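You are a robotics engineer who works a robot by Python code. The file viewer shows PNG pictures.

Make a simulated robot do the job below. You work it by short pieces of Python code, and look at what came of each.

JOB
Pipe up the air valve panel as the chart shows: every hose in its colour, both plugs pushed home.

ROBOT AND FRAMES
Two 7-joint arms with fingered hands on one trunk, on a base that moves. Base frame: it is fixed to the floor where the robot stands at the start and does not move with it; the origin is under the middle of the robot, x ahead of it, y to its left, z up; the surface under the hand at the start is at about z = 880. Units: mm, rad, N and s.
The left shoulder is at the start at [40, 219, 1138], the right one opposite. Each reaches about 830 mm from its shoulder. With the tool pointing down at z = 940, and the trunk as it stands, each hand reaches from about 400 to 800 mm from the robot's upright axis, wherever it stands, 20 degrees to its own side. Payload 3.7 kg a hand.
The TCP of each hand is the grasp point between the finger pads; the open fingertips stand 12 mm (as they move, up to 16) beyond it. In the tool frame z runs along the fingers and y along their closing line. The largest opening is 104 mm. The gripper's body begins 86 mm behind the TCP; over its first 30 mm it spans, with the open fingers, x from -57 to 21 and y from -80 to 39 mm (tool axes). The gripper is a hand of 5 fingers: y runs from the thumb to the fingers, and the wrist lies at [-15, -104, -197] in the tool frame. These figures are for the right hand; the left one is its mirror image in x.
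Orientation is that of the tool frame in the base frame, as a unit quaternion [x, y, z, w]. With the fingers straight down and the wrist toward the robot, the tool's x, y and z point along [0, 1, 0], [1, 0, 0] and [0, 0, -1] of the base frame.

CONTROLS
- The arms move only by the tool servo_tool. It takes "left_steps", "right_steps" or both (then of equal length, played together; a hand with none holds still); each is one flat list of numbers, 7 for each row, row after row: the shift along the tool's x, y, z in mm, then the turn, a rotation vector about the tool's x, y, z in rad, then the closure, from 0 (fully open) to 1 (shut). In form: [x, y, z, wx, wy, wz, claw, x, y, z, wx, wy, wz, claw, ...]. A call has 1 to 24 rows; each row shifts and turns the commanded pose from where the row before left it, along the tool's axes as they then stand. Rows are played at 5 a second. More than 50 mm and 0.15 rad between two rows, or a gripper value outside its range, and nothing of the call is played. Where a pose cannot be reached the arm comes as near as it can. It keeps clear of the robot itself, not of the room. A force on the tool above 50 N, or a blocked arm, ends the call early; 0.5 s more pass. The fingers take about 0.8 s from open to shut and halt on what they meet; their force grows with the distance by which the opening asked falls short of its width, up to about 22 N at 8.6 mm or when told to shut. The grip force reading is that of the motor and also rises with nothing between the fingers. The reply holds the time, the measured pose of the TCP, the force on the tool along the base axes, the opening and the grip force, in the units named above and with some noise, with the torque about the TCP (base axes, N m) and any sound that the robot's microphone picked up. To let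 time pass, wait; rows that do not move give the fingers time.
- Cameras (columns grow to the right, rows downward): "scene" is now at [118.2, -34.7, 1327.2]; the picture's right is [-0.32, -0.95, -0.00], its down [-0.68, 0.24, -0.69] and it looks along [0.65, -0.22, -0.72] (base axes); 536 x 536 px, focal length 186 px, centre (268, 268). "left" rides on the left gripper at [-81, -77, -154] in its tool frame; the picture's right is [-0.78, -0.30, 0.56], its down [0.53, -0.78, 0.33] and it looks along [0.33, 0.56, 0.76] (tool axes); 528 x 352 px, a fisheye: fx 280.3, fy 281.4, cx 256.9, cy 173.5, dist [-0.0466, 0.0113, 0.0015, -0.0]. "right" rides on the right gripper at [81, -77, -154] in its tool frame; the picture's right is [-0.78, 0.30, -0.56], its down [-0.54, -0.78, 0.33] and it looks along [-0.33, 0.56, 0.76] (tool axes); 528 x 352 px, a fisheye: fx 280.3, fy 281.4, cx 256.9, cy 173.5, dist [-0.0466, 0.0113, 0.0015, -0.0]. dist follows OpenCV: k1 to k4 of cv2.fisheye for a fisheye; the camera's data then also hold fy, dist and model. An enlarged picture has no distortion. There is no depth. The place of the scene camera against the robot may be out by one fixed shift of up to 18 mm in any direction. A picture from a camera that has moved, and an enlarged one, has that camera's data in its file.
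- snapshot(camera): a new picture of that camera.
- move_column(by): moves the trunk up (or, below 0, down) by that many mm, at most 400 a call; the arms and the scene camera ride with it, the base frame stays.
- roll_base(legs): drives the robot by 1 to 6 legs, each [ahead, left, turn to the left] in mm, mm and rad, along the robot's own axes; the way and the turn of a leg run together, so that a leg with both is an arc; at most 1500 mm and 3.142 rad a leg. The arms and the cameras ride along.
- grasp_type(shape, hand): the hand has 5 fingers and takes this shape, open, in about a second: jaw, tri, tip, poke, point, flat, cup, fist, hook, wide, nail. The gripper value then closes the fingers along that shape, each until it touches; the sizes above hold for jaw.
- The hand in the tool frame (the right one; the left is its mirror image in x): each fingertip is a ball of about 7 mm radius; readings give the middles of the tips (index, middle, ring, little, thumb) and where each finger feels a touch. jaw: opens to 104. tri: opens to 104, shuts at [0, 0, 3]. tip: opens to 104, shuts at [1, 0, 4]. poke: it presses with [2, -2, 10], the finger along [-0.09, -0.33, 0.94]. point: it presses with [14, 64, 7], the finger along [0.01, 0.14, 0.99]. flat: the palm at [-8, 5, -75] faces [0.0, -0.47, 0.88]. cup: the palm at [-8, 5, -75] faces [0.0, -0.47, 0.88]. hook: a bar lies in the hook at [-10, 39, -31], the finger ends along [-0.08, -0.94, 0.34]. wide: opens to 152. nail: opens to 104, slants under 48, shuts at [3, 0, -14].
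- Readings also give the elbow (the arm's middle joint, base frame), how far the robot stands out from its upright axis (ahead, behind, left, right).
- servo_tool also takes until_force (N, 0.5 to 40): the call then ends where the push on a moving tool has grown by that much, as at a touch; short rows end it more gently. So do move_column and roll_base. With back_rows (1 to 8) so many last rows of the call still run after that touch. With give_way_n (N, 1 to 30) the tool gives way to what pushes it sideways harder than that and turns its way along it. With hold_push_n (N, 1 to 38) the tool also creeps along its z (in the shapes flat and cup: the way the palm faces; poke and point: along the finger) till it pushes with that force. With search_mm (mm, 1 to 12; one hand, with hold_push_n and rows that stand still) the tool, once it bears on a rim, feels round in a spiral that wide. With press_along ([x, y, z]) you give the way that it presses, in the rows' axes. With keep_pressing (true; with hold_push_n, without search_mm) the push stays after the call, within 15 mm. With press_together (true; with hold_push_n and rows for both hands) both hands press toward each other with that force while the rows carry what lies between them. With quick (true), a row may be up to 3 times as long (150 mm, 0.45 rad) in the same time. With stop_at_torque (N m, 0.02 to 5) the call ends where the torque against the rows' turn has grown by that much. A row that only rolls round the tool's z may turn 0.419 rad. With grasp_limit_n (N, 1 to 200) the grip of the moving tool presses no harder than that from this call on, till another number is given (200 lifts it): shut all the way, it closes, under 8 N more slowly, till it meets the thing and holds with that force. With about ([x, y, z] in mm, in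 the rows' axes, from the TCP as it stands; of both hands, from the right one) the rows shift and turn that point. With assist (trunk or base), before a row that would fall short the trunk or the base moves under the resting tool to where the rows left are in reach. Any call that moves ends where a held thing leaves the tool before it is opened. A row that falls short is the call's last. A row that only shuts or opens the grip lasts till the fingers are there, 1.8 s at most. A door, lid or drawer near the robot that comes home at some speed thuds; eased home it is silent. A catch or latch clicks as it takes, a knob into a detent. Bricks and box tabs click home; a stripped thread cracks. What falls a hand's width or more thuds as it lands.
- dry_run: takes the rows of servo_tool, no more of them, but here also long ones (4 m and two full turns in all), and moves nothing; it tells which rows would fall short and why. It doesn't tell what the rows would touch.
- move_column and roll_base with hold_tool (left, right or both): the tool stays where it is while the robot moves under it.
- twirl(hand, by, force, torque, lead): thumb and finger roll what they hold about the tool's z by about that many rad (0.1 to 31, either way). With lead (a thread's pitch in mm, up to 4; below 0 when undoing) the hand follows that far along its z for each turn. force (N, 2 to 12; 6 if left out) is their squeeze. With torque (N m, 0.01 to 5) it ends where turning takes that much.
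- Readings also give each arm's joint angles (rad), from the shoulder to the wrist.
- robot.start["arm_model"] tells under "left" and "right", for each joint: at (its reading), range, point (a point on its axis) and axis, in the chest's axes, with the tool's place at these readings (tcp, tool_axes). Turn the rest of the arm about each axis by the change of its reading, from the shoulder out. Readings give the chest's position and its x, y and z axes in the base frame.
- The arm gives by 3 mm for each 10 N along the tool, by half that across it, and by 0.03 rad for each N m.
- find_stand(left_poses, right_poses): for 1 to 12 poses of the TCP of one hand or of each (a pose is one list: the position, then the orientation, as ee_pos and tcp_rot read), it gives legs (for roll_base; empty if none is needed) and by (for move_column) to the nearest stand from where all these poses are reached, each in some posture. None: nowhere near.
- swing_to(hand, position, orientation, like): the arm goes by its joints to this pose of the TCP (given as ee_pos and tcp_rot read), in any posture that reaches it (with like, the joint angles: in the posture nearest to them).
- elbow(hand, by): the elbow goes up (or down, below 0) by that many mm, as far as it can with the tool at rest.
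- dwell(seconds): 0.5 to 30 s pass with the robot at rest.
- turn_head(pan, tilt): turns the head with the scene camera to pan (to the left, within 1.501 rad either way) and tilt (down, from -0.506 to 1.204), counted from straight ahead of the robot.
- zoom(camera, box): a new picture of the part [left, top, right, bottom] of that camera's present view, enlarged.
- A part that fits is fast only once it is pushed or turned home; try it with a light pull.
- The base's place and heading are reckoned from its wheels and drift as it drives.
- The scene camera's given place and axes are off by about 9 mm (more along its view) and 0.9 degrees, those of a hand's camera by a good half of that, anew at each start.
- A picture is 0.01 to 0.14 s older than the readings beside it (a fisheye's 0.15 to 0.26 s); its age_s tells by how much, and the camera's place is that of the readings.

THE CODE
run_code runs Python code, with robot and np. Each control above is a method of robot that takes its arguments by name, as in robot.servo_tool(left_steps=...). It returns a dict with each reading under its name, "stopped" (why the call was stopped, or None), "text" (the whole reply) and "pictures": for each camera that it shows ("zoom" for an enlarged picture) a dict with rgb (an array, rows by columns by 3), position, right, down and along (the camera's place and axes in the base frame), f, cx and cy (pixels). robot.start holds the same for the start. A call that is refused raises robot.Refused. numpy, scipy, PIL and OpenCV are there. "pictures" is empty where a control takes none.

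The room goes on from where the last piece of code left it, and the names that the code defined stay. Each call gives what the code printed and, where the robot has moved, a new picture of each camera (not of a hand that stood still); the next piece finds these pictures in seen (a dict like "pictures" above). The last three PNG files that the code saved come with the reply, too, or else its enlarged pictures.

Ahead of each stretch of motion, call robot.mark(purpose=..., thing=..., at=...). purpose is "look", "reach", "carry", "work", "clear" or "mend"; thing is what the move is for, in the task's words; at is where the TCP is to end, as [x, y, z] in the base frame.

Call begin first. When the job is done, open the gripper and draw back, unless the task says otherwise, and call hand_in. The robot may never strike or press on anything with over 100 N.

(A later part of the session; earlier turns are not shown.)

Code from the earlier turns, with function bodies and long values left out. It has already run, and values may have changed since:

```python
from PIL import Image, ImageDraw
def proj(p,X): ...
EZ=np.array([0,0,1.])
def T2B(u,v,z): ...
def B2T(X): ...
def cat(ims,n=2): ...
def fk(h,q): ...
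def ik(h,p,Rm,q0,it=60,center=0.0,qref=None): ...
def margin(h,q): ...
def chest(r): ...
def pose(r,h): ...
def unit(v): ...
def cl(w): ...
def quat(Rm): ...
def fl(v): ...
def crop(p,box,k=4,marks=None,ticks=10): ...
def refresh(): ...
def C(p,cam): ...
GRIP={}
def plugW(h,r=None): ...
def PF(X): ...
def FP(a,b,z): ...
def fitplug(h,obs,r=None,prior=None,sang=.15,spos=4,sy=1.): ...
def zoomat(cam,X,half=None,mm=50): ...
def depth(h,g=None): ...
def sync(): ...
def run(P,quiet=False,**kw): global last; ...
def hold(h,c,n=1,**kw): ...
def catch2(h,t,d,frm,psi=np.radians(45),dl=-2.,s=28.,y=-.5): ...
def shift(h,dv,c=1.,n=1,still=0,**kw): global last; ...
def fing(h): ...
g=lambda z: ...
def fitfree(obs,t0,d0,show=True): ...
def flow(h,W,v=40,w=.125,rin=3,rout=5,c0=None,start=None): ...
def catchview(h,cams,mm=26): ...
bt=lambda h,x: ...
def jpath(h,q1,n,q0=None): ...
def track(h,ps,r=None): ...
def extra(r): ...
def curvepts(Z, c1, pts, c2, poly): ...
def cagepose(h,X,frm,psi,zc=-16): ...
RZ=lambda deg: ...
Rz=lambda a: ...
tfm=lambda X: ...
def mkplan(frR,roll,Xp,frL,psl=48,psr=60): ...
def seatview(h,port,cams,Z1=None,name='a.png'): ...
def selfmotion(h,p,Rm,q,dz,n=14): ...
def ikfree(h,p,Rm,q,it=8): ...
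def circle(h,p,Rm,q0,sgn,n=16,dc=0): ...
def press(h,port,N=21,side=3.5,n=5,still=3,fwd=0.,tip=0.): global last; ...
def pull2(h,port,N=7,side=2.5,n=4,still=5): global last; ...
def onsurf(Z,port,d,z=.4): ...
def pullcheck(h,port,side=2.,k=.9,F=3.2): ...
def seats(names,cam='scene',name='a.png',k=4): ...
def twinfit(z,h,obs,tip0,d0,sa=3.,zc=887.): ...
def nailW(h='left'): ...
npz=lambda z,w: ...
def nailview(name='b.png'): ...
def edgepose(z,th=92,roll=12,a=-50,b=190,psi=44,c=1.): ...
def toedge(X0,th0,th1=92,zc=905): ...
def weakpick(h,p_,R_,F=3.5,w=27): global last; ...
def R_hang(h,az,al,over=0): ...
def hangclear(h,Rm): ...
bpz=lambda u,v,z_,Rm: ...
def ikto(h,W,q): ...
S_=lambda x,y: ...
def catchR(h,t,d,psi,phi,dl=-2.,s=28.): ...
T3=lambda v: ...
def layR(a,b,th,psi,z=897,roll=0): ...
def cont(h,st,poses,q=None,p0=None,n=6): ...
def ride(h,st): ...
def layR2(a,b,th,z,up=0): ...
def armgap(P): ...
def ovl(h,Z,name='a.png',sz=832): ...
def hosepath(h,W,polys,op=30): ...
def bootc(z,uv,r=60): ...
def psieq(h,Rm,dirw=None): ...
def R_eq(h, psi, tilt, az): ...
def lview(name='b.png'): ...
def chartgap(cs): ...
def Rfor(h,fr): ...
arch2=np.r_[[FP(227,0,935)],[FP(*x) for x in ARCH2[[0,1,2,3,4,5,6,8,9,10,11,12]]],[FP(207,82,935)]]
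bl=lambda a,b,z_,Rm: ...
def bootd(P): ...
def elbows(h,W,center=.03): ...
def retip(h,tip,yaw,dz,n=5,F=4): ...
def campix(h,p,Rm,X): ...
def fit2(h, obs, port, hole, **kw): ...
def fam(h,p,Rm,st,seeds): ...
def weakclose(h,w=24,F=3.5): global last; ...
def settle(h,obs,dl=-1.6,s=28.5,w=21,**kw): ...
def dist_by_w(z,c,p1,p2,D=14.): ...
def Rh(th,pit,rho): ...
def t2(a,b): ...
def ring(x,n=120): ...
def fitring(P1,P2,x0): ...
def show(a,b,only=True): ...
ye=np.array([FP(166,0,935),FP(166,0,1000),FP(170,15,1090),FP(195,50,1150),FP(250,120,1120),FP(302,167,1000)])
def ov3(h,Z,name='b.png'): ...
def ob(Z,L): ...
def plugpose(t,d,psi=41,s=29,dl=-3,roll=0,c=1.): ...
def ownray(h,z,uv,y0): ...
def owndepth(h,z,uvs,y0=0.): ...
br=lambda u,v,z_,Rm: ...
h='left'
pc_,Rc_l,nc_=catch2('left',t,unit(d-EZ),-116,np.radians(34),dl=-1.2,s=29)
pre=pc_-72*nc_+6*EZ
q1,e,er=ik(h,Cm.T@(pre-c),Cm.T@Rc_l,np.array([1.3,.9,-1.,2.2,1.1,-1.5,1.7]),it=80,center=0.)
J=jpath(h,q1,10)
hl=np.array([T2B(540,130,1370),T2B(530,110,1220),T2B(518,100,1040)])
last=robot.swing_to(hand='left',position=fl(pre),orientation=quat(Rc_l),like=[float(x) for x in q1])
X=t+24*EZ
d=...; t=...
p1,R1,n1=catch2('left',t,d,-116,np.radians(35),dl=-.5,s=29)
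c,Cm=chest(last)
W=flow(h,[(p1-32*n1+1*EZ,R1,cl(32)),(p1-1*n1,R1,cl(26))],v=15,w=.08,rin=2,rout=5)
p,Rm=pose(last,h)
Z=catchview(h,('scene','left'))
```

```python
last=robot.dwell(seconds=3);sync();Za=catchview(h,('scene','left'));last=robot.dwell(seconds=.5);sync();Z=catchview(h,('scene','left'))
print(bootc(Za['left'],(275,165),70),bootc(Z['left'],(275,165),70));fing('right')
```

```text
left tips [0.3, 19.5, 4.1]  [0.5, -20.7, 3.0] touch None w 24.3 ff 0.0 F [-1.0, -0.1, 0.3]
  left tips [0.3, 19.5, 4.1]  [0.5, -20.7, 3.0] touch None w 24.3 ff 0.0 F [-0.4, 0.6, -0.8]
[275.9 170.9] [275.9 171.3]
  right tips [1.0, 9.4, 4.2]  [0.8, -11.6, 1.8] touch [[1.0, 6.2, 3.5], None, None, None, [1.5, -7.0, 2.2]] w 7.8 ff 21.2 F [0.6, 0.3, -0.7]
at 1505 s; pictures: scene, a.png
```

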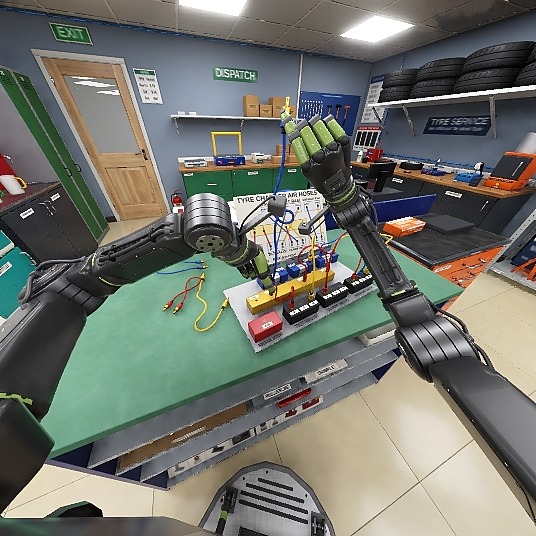

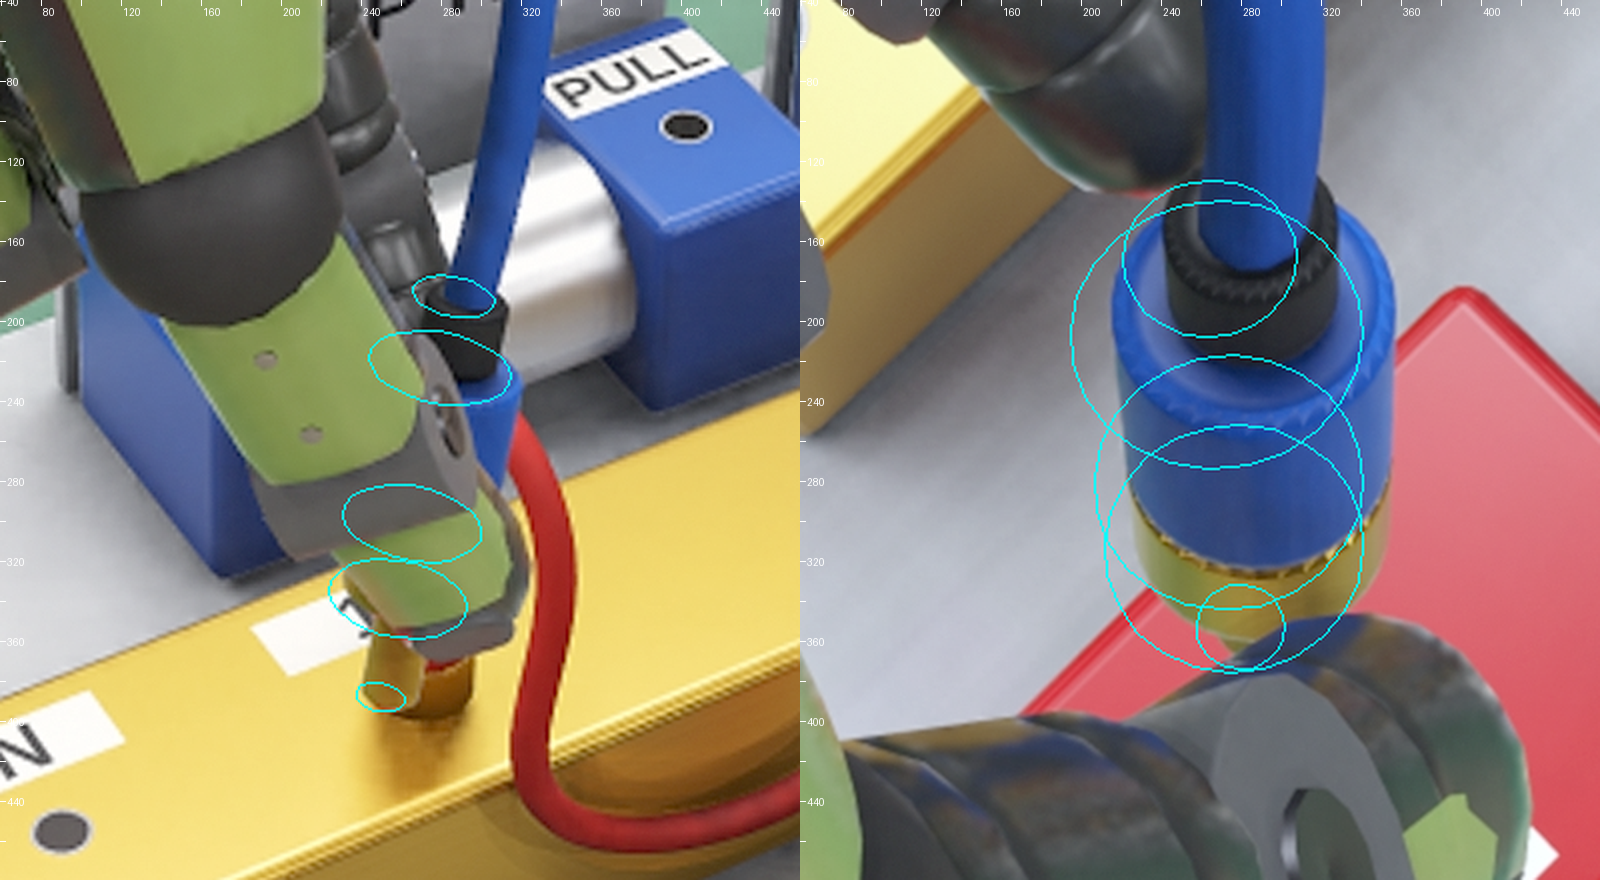

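```python
settle(h,[(Z['left'],'left',47,(285,154)),(Z['left'],'left',40,(287,193)),(Z['left'],'left',22.5,(290,264)),(Z['left'],'left',0,(292,350)),(Z['scene'],'scene',47,(291.5,190)),(Z['scene'],'scene',0,(256,386))],dl=-.8,s=29,w=24,spos=4,sy=4,sang=.15)
Z=catchview(h,('scene','left'))
```

```text
left tip [15.9 -0.1 28.4] centre [-1.3 -0.5  3.8] y0 -0.6 psi 34.9 side 0.8 res/sigma [-0.5  0.7 -0.5  0.1 -0.5  0.1 -0.3 -0.7  0.7 -0.5  0.1  0.3]
   left depth offset 0.5 (+ is outward), grip 29.6 from tip, y -0.4
mv [-0.8  0.   1.2]
   left depth offset -0.3 (+ is outward), grip 27.5 from tip, y -0.7
  left tips [-0.2, 19.4, 3.8]  [0.0, -20.2, 3.6] touch None w 23.3 ff 0.1 F [-0.7, -0.2, -0.3]
at 1505 s; pictures: scene, a.png
```

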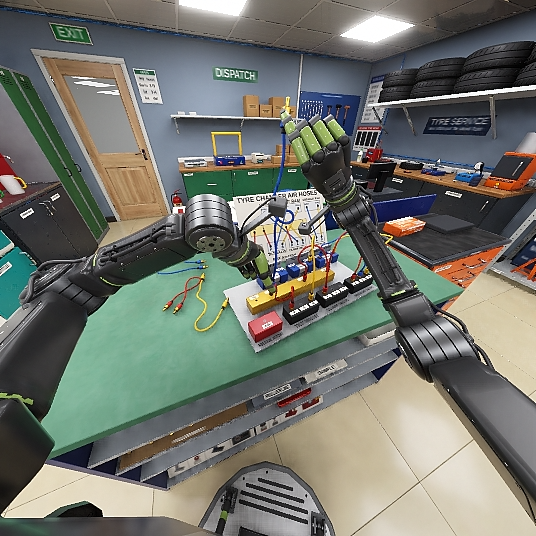

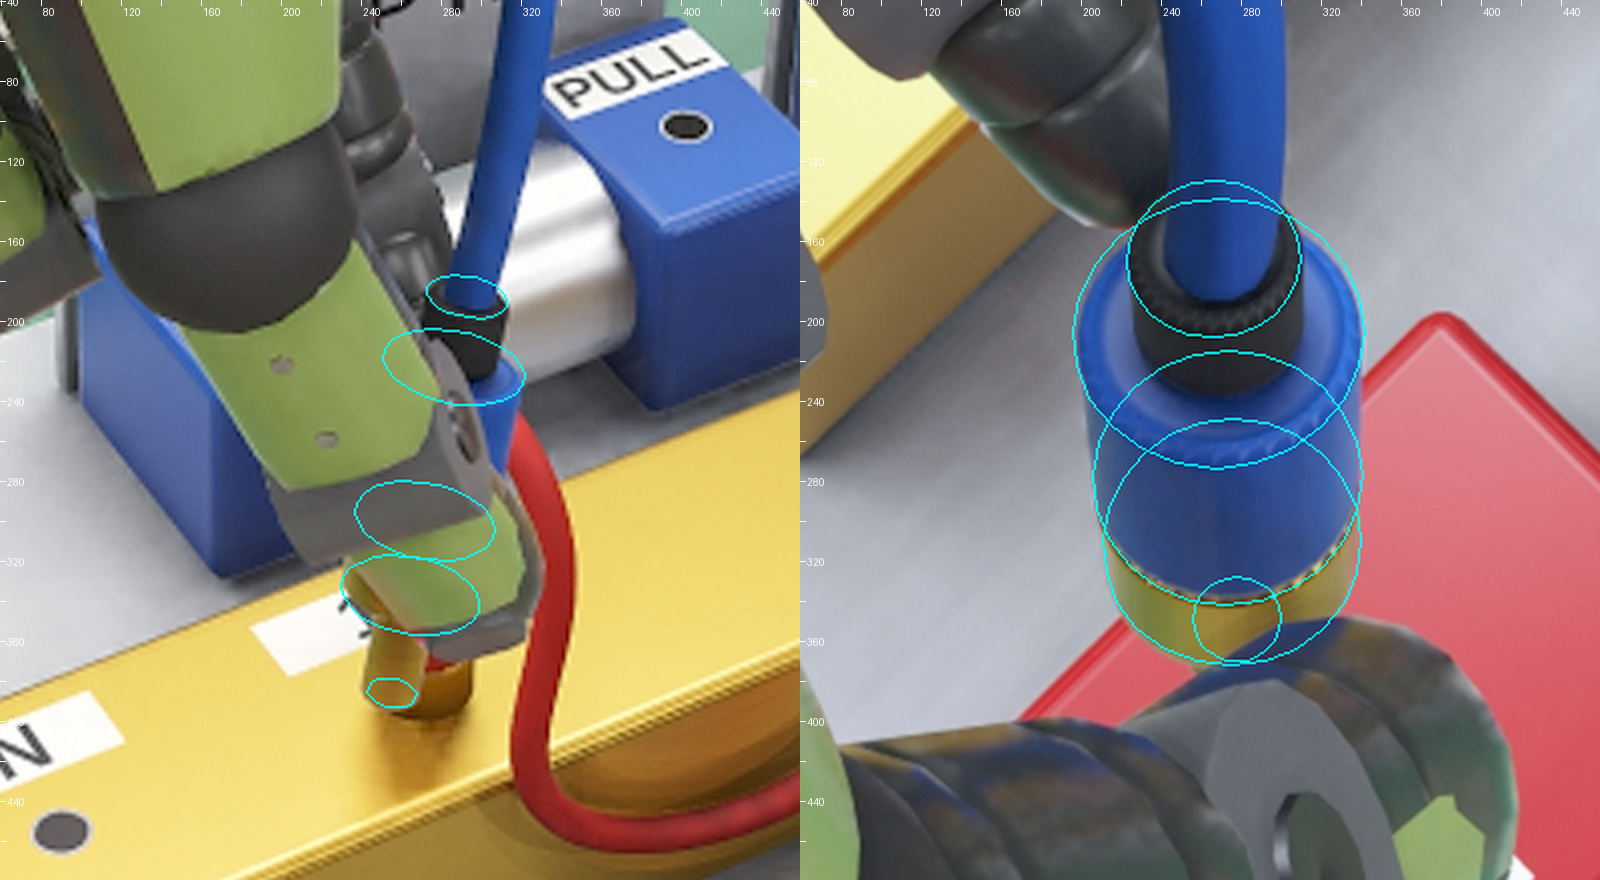

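```python
dl0,s0,y0,n_=depth(h);tw,dw_=plugW(h);pp,RR=pose(last,h)
shift(h,RR@(.6*n_-1.8*GRIP[h][1]),c=cl(24),n=1,still=2);pp,RR=pose(last,h);GRIP[h]=(RR.T@(tw-pp),RR.T@dw_);dl0,s0,y0,n_=depth(h)
if -1.4<dl0<-.3: hold(h,1.,n=2,grasp_limit_n=200)
Z=catchview(h,('scene','left'))
```

```text
left depth offset -0.3 (+ is outward), grip 27.5 from tip, y -0.7
   left depth offset -1.4 (+ is outward), grip 30.9 from tip, y -1.1
  left tips [-0.2, 19.4, 3.8]  [0.0, -20.2, 3.6] touch None w 23.3 ff 0.2 F [-0.2, 0.9, -0.1]
at 1506 s; pictures: scene, a.png
```

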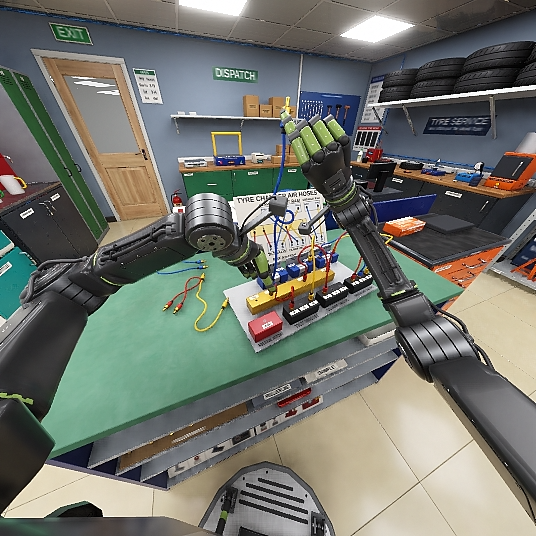

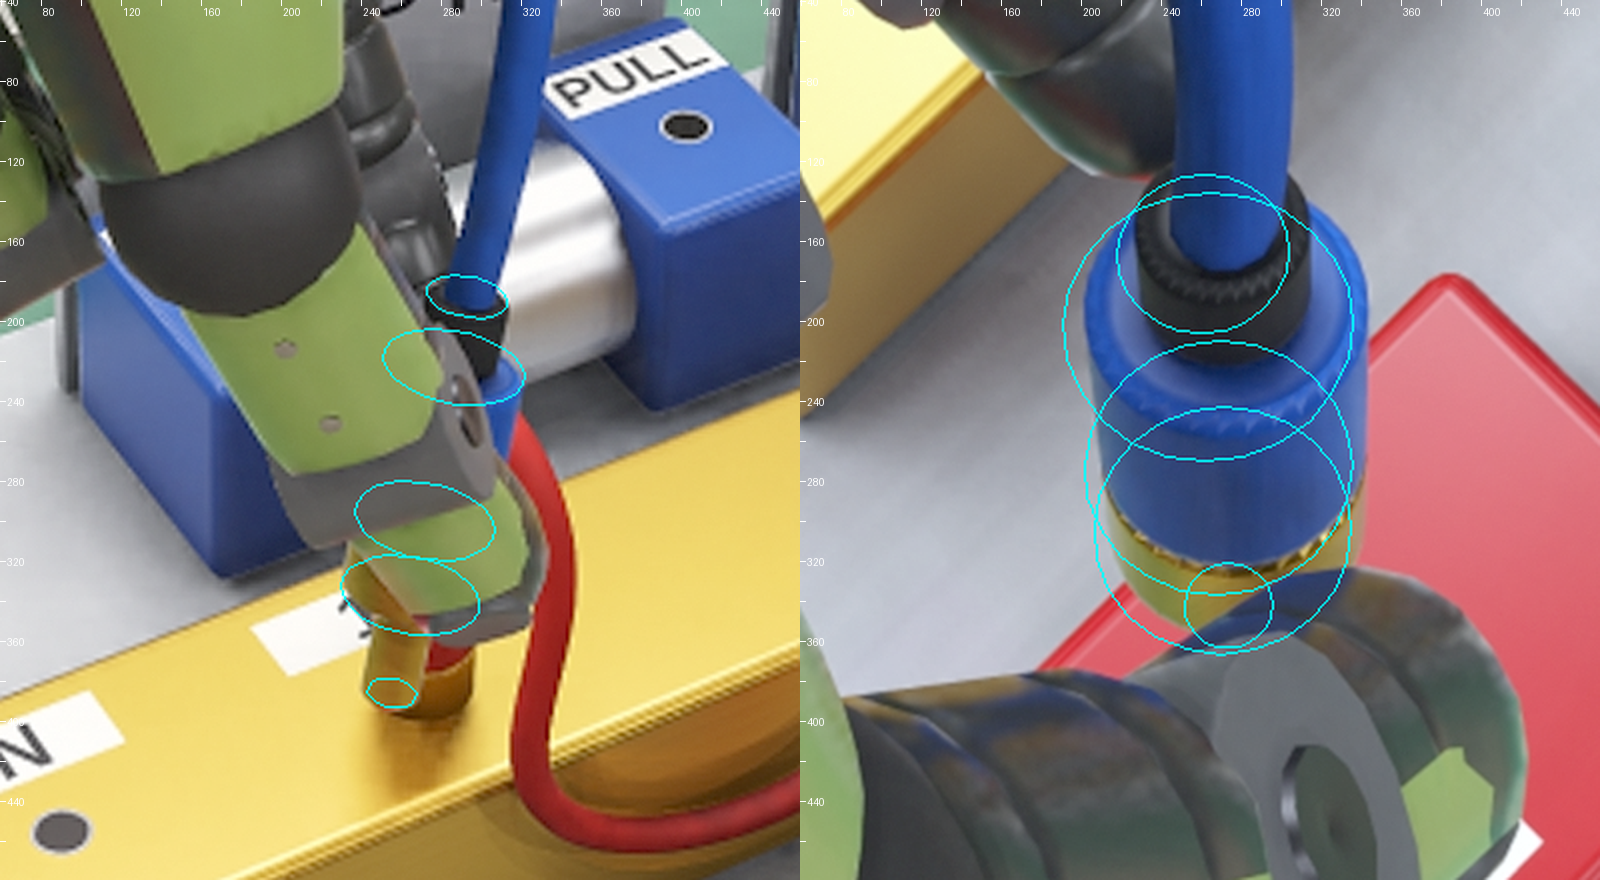

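```python
owndepth(h,Z['left'],[(271.5,154),(273,192),(276,262)],y0=-.4)
hold(h,1.,n=2,grasp_limit_n=200);Z=catchview(h,('scene','left'))
```

```text
[-0.2, -0.3, -0.5] [array([-9.7, -0.4, -9.6]), array([-4.9, -0.4, -2.9]), array([ 5. , -0.4, 10.9])]
  left tips [-0.5, 9.9, 4.1]  [-0.2, -11.9, 2.0] touch [[-0.7, 6.4, 2.5], None, None, None, [-1.1, -7.9, 2.6]] w 7.5 ff 21.7 F [0.0, 0.0, -0.1]
at 1508 s; pictures: scene, left, a.png
```

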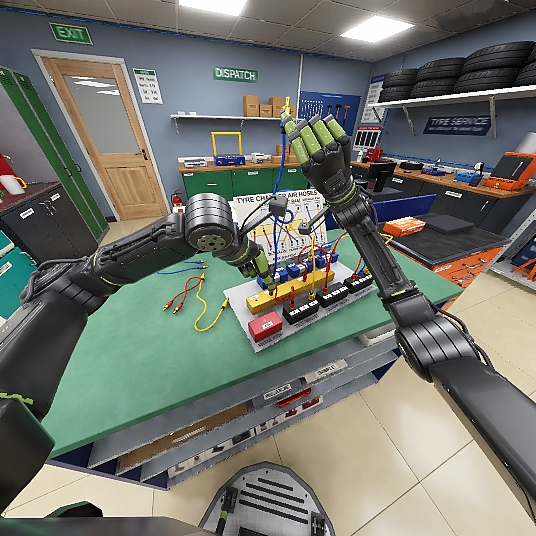

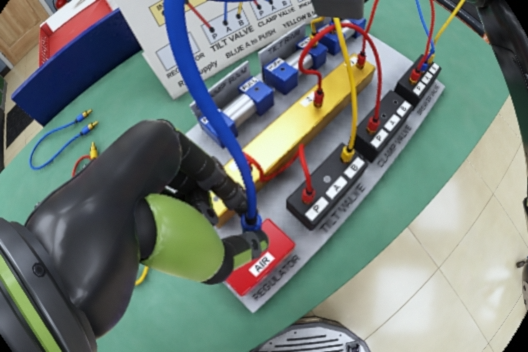

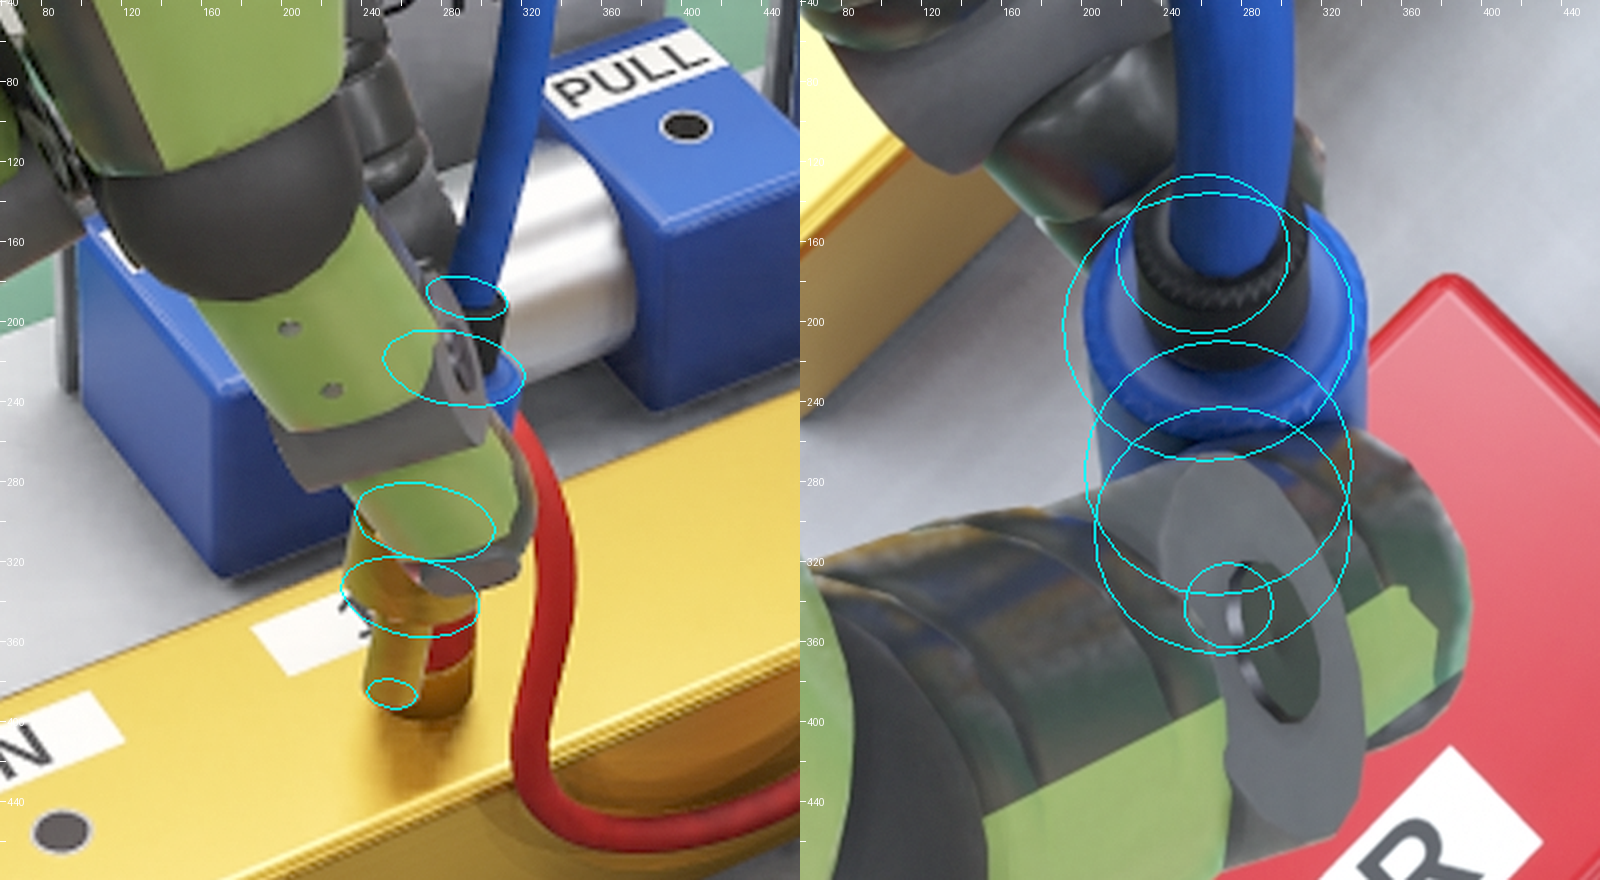

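```python
fitplug(h,[(Z['left'],'left',47,(270,156)),(Z['left'],'left',40,(272,194)),(Z['scene'],'scene',0,(256,386)),(Z['scene'],'scene',47,(292,190))],sy=1,spos=3,sang=.1);depth(h)
refresh();Za={'scene':zoomat('scene',FP(215,70,1045),mm=135),'left':robot.zoom(camera='left',box=[260,0,440,180])['pictures']['zoom']}
for k,nm in(('scene','a.png'),('left','b.png')):
    im=crop(g(Za[k]),(0,0,528,528),2,ticks=20);d_=ImageDraw.Draw(im)
    for poly,col in((arch2,'cyan'),(ye,'magenta')):
        for X in poly:
            u,v=proj(C(Za[k],k),X)*2;d_.ellipse([u-3,v-3,u+3,v+3],fill=col)
    im.save(nm)
```

```text
left tip [18.4  0.1 28.6] centre [ 1.1 -0.6  4. ] y0 -0.9 psi 35.1 side 1.2 res/sigma [-0.6  0.6 -0.6  0.   0.   0.1  0.7 -0.2]
   left depth offset -1.3 (+ is outward), grip 31.2 from tip, y -0.6
at 1508 s; pictures: a.png, b.png
```

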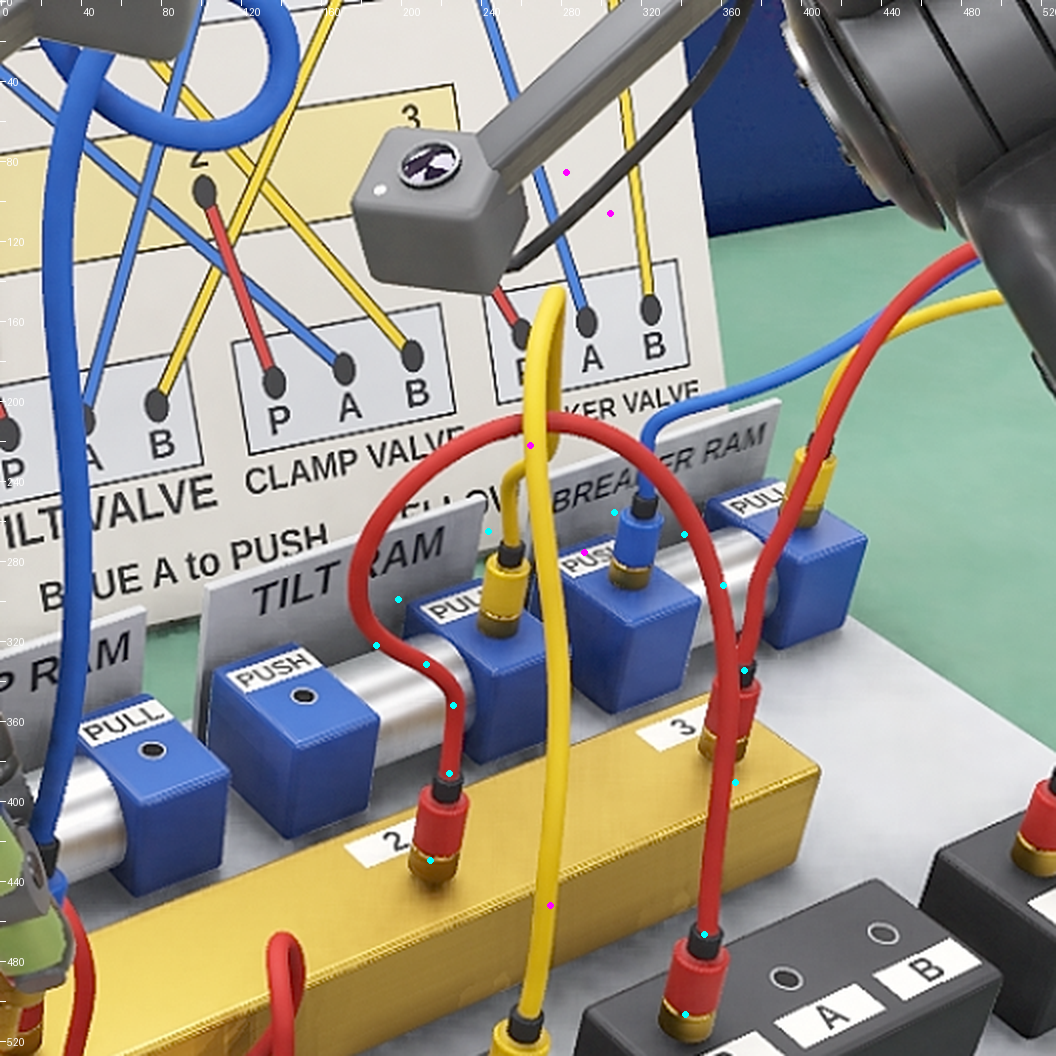

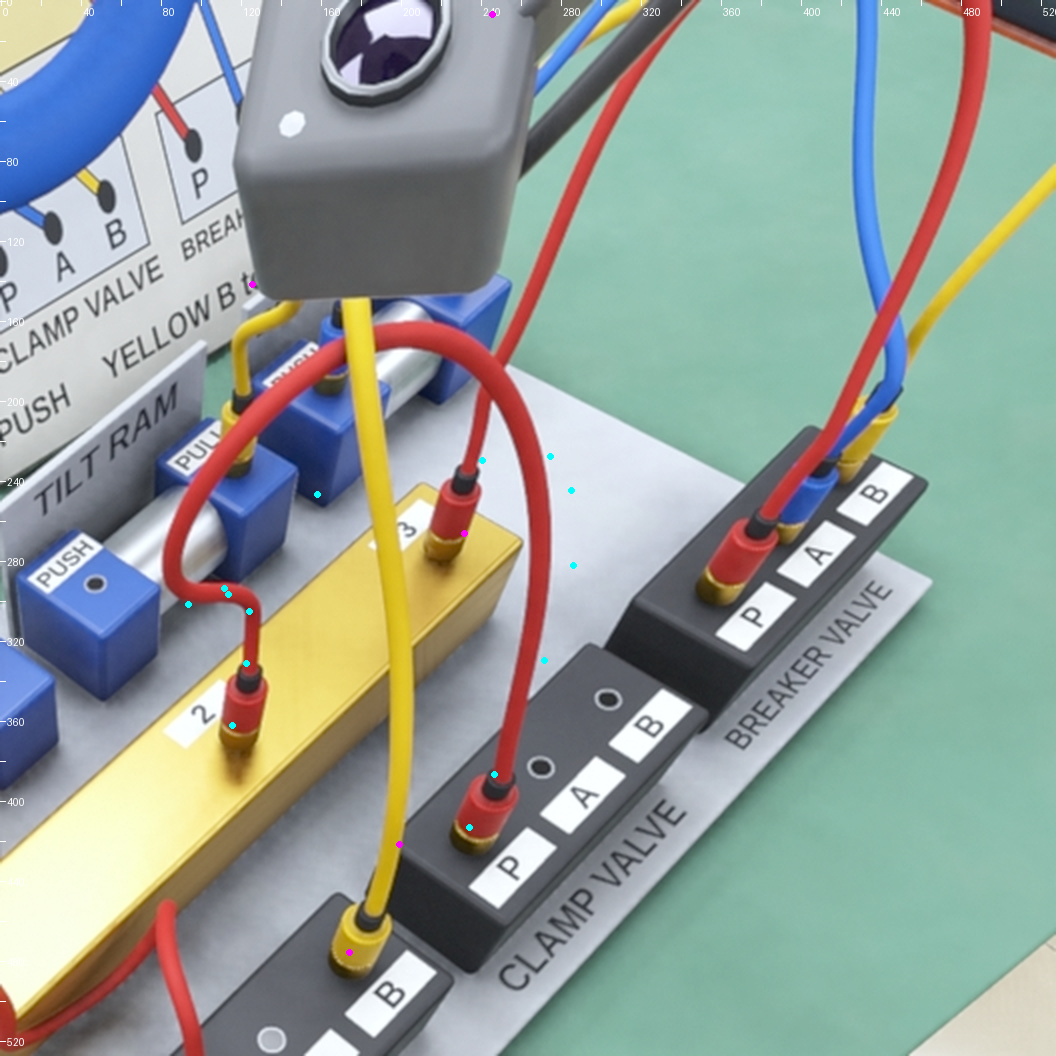

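```python
H=lambda L:[(x/2,y/2) for x,y in L]
ar=curvepts(Za,'scene',H([(450,770),(455,700),(425,665),(380,638),(358,580),(385,500),(450,445),(540,422),(620,445),(690,520),(725,620),(722,750),(708,920)]),'left',H([(250,665),(252,610),(225,592),(180,580),(175,540),(215,460),(290,385),(370,338),(440,338),(500,385),(535,470),(540,570),(522,670),(503,770)]))
yy=curvepts(Za,'scene',H([(530,1010),(548,870),(558,720),(548,580),(536,450),(538,370)]),'left',H([(375,910),(398,820),(402,700),(388,560),(368,420),(356,300),(350,200)]))
y2=curvepts(Za,'scene',H([(545,450),(515,478),(510,545)]),'left',H([(330,290),(300,305),(245,335),(240,395)]))
```

```text
(225.0, 385.0) [204.  78. 972.] 0.1
(227.5, 350.0) [203.  80. 995.] 0.1
(212.5, 332.5) [ 193.   83. 1008.] 0.0
(190.0, 319.0) [ 183.   91. 1015.] 0.0
(179.0, 290.0) [ 152.   67. 1058.] 0.0
(192.5, 250.0) [ 157.   67. 1078.] 0.1
(225.0, 222.5) [  84.  -30. 1165.] 0.0
(270.0, 211.0) [ 194.   58. 1094.] 0.0
(310.0, 222.5) [ 216.   53. 1084.] 0.1
(345.0, 260.0) [ 311.  107. 1004.] 0.0
(362.5, 310.0) [518. 253. 809.] 0.0
(361.0, 375.0) [ 228.   12. 1015.] 0.2
(354.0, 460.0) [224.  -0. 970.] 0.0
(265.0, 505.0) [164.  -2. 968.] 0.1
(274.0, 435.0) [ 167.    4. 1008.] 0.1
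(279.0, 360.0) [ 179.   21. 1037.] 0.0
(274.0, 290.0) [ 185.   38. 1064.] 0.1
(268.0, 225.0) [ 189.   54. 1090.] 0.0
(269.0, 185.0) [ 199.   67. 1102.] 0.0
(272.5, 225.0) [ 265.  125. 1031.] 0.0
(257.5, 239.0) [ 280.  149. 1005.] 0.0
(255.0, 272.5) [295. 162. 969.] 0.0
at 1508 s; pictures: none, as the robot has not moved
```

```python
import inspect
import linecache
ks=sorted([k for k in linecache.cache if k.startswith('code')],key=lambda s:int(s[4:]) if s[4:].isdigit() else -1)
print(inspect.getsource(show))
n=int(ks[-1][4:]); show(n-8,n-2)
s=robot.snapshot(camera='scene')
from PIL import Image
z=robot.zoom(camera='scene',box=[100,60,436,396])
Image.fromarray(z['pictures']['zoom']['rgb']).save('a.png')
```

```text
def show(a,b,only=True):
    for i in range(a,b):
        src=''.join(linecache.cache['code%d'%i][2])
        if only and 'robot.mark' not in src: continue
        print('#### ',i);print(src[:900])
at 1508 s; pictures: a.png
```

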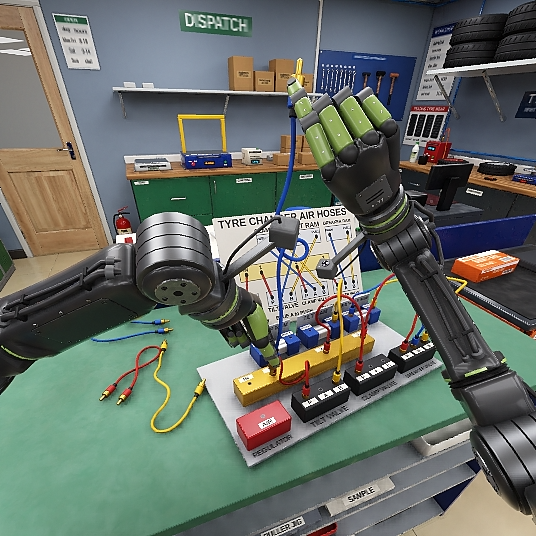

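```python
hits=[]
for k in ks:
    src=''.join(linecache.cache[k][2])
    if 'robot.mark' in src and ('PULL2' in src or "'B1'" in src or 'PUSH3' in src): hits.append(int(k[4:]))
print(hits)
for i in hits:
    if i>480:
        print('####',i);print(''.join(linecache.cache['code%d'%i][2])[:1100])
```

```text
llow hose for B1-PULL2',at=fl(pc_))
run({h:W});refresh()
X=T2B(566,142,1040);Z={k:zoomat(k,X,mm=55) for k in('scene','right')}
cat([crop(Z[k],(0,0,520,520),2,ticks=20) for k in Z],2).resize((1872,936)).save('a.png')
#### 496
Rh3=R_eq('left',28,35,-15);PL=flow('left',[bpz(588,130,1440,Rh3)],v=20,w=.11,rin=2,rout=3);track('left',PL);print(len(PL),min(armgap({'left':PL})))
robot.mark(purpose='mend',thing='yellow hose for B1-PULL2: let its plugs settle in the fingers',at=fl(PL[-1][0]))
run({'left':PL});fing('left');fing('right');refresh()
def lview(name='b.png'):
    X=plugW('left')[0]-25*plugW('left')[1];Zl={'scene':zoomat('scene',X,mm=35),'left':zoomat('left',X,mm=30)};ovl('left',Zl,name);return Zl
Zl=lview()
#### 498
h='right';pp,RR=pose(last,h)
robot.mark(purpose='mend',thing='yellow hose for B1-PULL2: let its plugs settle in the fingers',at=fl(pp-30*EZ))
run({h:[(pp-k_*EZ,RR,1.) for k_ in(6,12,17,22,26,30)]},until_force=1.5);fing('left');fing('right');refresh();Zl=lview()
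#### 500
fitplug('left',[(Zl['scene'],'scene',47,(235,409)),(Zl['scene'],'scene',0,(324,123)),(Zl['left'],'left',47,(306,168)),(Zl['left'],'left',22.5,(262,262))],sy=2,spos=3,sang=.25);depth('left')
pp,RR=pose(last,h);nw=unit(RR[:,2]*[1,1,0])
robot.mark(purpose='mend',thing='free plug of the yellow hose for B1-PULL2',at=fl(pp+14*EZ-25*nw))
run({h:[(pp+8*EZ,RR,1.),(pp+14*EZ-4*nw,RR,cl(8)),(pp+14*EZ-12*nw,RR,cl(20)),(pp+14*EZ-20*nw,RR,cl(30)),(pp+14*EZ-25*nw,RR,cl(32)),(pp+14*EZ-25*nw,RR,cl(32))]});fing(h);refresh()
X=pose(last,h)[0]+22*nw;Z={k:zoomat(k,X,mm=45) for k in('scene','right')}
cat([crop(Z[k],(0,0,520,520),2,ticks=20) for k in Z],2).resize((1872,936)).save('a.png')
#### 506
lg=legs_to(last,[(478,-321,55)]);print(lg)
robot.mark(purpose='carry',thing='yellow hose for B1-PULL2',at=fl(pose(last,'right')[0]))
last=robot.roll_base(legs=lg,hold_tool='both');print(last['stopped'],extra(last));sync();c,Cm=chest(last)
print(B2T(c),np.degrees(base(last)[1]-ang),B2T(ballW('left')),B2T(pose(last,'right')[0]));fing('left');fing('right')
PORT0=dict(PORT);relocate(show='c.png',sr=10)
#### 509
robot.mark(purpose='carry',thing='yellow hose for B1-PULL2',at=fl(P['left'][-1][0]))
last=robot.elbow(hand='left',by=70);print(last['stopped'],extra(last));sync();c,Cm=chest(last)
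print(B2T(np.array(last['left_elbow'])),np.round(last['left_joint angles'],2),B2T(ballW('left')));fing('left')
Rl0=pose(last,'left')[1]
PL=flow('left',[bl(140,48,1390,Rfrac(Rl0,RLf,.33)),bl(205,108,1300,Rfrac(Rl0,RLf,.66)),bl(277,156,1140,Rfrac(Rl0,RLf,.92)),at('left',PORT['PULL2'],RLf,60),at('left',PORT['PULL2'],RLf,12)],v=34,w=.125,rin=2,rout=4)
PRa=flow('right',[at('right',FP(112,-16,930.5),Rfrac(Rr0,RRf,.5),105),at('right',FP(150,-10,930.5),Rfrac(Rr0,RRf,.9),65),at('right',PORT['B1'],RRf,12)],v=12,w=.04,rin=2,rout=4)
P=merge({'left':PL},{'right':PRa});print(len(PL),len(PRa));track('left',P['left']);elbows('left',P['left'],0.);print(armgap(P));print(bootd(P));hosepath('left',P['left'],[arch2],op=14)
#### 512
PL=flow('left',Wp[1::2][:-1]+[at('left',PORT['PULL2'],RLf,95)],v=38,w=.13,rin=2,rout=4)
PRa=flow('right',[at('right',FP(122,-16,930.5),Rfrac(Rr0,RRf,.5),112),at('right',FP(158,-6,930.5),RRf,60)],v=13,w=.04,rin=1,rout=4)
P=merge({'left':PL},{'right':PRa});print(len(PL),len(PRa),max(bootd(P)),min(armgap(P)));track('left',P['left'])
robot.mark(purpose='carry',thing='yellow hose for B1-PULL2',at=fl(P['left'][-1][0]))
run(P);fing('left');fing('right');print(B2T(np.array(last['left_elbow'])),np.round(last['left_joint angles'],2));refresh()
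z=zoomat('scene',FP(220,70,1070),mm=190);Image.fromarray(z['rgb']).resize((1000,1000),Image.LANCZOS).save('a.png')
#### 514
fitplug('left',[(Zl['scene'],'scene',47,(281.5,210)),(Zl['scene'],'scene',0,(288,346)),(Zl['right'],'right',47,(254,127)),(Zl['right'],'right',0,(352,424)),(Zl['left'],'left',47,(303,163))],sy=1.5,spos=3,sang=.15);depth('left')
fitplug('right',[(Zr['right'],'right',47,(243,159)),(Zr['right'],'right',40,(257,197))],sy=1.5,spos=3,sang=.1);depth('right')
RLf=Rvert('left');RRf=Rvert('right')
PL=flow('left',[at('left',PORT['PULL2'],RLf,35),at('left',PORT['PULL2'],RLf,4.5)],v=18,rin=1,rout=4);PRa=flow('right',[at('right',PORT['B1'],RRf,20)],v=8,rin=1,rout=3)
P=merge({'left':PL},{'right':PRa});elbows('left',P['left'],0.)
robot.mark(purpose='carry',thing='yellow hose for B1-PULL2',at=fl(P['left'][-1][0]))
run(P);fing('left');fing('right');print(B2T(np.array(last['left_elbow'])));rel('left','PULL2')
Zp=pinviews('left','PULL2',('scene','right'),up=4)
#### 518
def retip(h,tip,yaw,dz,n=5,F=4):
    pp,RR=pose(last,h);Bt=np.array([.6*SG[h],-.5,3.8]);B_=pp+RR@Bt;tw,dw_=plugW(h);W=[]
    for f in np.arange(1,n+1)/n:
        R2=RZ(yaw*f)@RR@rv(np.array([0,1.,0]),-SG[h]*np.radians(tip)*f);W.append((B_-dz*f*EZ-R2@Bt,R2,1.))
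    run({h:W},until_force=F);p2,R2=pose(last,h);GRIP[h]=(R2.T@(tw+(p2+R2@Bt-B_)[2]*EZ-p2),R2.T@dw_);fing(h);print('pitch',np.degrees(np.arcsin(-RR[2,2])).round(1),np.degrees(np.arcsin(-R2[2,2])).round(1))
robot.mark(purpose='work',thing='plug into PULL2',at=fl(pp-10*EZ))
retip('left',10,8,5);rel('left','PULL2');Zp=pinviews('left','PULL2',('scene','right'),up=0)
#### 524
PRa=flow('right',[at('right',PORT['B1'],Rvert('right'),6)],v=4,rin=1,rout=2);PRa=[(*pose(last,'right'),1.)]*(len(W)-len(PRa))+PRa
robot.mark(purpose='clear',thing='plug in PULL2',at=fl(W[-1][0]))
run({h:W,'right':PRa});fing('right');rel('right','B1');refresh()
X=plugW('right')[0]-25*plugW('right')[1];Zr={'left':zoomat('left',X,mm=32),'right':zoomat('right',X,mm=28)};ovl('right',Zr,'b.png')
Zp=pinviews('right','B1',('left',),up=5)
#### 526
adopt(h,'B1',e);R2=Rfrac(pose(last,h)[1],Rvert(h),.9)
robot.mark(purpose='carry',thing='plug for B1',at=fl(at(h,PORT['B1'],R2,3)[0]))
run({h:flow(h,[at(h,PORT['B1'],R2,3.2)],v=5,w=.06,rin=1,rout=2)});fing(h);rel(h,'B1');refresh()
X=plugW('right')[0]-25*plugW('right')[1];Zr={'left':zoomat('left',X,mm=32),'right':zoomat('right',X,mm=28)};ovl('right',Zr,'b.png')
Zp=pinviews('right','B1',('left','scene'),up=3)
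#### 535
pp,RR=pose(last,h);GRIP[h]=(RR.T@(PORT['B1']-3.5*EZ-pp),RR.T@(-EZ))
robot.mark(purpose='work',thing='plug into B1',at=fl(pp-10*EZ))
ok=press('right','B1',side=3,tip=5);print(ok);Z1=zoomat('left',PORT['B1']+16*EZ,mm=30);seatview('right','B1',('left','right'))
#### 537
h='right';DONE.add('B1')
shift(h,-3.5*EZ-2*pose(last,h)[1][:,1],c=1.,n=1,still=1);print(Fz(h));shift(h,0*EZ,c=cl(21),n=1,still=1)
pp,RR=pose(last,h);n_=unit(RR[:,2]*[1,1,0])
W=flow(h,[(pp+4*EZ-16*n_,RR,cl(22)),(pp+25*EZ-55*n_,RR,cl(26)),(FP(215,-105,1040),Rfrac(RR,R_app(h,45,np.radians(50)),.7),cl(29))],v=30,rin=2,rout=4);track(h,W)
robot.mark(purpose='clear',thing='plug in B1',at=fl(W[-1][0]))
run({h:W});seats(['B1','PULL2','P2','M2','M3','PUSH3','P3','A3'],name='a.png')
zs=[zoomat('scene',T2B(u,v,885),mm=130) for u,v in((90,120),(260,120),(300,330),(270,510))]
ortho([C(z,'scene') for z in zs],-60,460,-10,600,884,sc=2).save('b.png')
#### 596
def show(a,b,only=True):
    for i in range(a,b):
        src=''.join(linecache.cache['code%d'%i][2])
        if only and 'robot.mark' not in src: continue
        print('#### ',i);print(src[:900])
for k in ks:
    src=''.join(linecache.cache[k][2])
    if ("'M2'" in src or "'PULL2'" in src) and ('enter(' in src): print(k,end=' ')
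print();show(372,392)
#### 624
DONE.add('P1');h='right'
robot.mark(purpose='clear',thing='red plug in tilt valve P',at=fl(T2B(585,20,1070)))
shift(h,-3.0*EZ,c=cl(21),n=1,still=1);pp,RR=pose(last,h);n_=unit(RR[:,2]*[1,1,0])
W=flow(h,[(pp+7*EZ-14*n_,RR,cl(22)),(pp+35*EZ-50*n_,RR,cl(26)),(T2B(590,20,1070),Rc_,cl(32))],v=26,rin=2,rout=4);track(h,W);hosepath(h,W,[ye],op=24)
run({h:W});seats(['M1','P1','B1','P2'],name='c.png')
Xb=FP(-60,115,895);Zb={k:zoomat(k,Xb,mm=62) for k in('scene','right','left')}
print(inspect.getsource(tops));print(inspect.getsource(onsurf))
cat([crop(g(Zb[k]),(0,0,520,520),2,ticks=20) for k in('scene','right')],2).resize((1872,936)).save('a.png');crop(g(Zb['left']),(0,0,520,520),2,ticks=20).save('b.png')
at 1508 s; pictures: none, as the robot has not moved
```

```python
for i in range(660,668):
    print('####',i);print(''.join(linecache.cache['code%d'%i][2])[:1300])
refresh();c,Cm=chest(last)
for h in('left','right'):
    fing(h);print(GRIP[h],B2T(plugW(h)[0]),PF(plugW(h)[0]),plugW(h)[1],np.round(last[h+'_joint angles'],2))
```

```text
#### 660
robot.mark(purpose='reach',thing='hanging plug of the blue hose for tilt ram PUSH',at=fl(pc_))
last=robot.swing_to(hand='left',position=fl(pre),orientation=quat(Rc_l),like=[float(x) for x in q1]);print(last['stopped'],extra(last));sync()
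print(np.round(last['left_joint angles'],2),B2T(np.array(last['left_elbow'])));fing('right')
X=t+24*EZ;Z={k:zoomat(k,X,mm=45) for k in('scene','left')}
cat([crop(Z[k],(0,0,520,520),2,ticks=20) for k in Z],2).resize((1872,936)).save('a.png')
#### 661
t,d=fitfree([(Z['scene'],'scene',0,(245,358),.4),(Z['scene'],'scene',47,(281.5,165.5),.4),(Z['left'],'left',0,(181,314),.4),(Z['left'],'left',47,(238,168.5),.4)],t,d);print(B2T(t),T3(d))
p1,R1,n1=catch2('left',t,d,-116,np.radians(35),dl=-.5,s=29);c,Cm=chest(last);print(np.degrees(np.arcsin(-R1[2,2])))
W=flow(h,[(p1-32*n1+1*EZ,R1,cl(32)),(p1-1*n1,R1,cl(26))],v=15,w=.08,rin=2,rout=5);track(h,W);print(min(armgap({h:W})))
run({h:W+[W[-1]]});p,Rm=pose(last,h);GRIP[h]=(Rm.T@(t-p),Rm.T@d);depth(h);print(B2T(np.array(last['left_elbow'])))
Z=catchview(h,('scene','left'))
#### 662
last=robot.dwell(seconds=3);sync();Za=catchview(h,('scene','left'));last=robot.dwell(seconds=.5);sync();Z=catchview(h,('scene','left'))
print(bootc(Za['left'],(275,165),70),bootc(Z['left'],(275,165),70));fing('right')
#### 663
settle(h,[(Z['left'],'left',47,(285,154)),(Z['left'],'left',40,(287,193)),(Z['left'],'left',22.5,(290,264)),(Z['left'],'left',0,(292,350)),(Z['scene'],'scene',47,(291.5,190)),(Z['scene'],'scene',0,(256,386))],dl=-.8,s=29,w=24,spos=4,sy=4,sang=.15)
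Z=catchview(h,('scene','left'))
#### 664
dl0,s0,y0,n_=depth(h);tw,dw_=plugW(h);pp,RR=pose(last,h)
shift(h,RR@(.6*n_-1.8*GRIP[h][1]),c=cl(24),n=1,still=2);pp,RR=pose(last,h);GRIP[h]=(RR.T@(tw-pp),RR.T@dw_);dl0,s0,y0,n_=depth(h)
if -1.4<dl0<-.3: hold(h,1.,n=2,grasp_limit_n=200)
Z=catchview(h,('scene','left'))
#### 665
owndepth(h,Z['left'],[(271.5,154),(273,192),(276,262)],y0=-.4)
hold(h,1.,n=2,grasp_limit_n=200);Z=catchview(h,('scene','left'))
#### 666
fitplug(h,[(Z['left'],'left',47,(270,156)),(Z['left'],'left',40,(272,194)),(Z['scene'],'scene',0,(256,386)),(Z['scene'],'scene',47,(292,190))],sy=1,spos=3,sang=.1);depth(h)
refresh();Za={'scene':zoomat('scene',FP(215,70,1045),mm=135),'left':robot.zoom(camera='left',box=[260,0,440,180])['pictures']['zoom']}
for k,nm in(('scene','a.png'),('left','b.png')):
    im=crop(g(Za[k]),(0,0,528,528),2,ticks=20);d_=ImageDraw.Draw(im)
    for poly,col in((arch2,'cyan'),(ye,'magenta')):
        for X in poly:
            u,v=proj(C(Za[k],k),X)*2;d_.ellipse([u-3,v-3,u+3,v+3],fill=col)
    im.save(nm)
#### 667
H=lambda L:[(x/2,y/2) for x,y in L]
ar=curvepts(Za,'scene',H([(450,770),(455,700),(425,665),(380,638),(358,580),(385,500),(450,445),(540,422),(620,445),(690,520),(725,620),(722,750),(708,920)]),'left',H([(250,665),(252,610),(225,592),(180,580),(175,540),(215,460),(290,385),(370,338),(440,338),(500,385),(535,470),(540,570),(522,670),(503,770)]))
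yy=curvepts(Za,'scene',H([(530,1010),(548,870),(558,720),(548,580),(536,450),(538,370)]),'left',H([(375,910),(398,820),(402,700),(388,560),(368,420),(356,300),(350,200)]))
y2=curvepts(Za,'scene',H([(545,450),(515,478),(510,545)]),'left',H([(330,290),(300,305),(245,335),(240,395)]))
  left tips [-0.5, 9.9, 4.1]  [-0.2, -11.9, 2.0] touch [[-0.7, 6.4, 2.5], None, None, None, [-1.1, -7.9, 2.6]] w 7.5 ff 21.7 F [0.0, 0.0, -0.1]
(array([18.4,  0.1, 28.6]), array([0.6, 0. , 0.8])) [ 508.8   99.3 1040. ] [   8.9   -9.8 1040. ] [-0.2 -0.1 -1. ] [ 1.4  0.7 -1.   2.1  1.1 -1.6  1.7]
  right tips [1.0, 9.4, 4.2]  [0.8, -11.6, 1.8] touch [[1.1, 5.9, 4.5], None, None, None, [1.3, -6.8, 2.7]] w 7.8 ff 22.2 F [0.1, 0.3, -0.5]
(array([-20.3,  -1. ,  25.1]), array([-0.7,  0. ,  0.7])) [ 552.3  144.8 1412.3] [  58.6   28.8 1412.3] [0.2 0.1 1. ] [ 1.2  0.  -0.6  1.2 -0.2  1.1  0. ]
at 1508 s; pictures: none, as the robot has not moved
```

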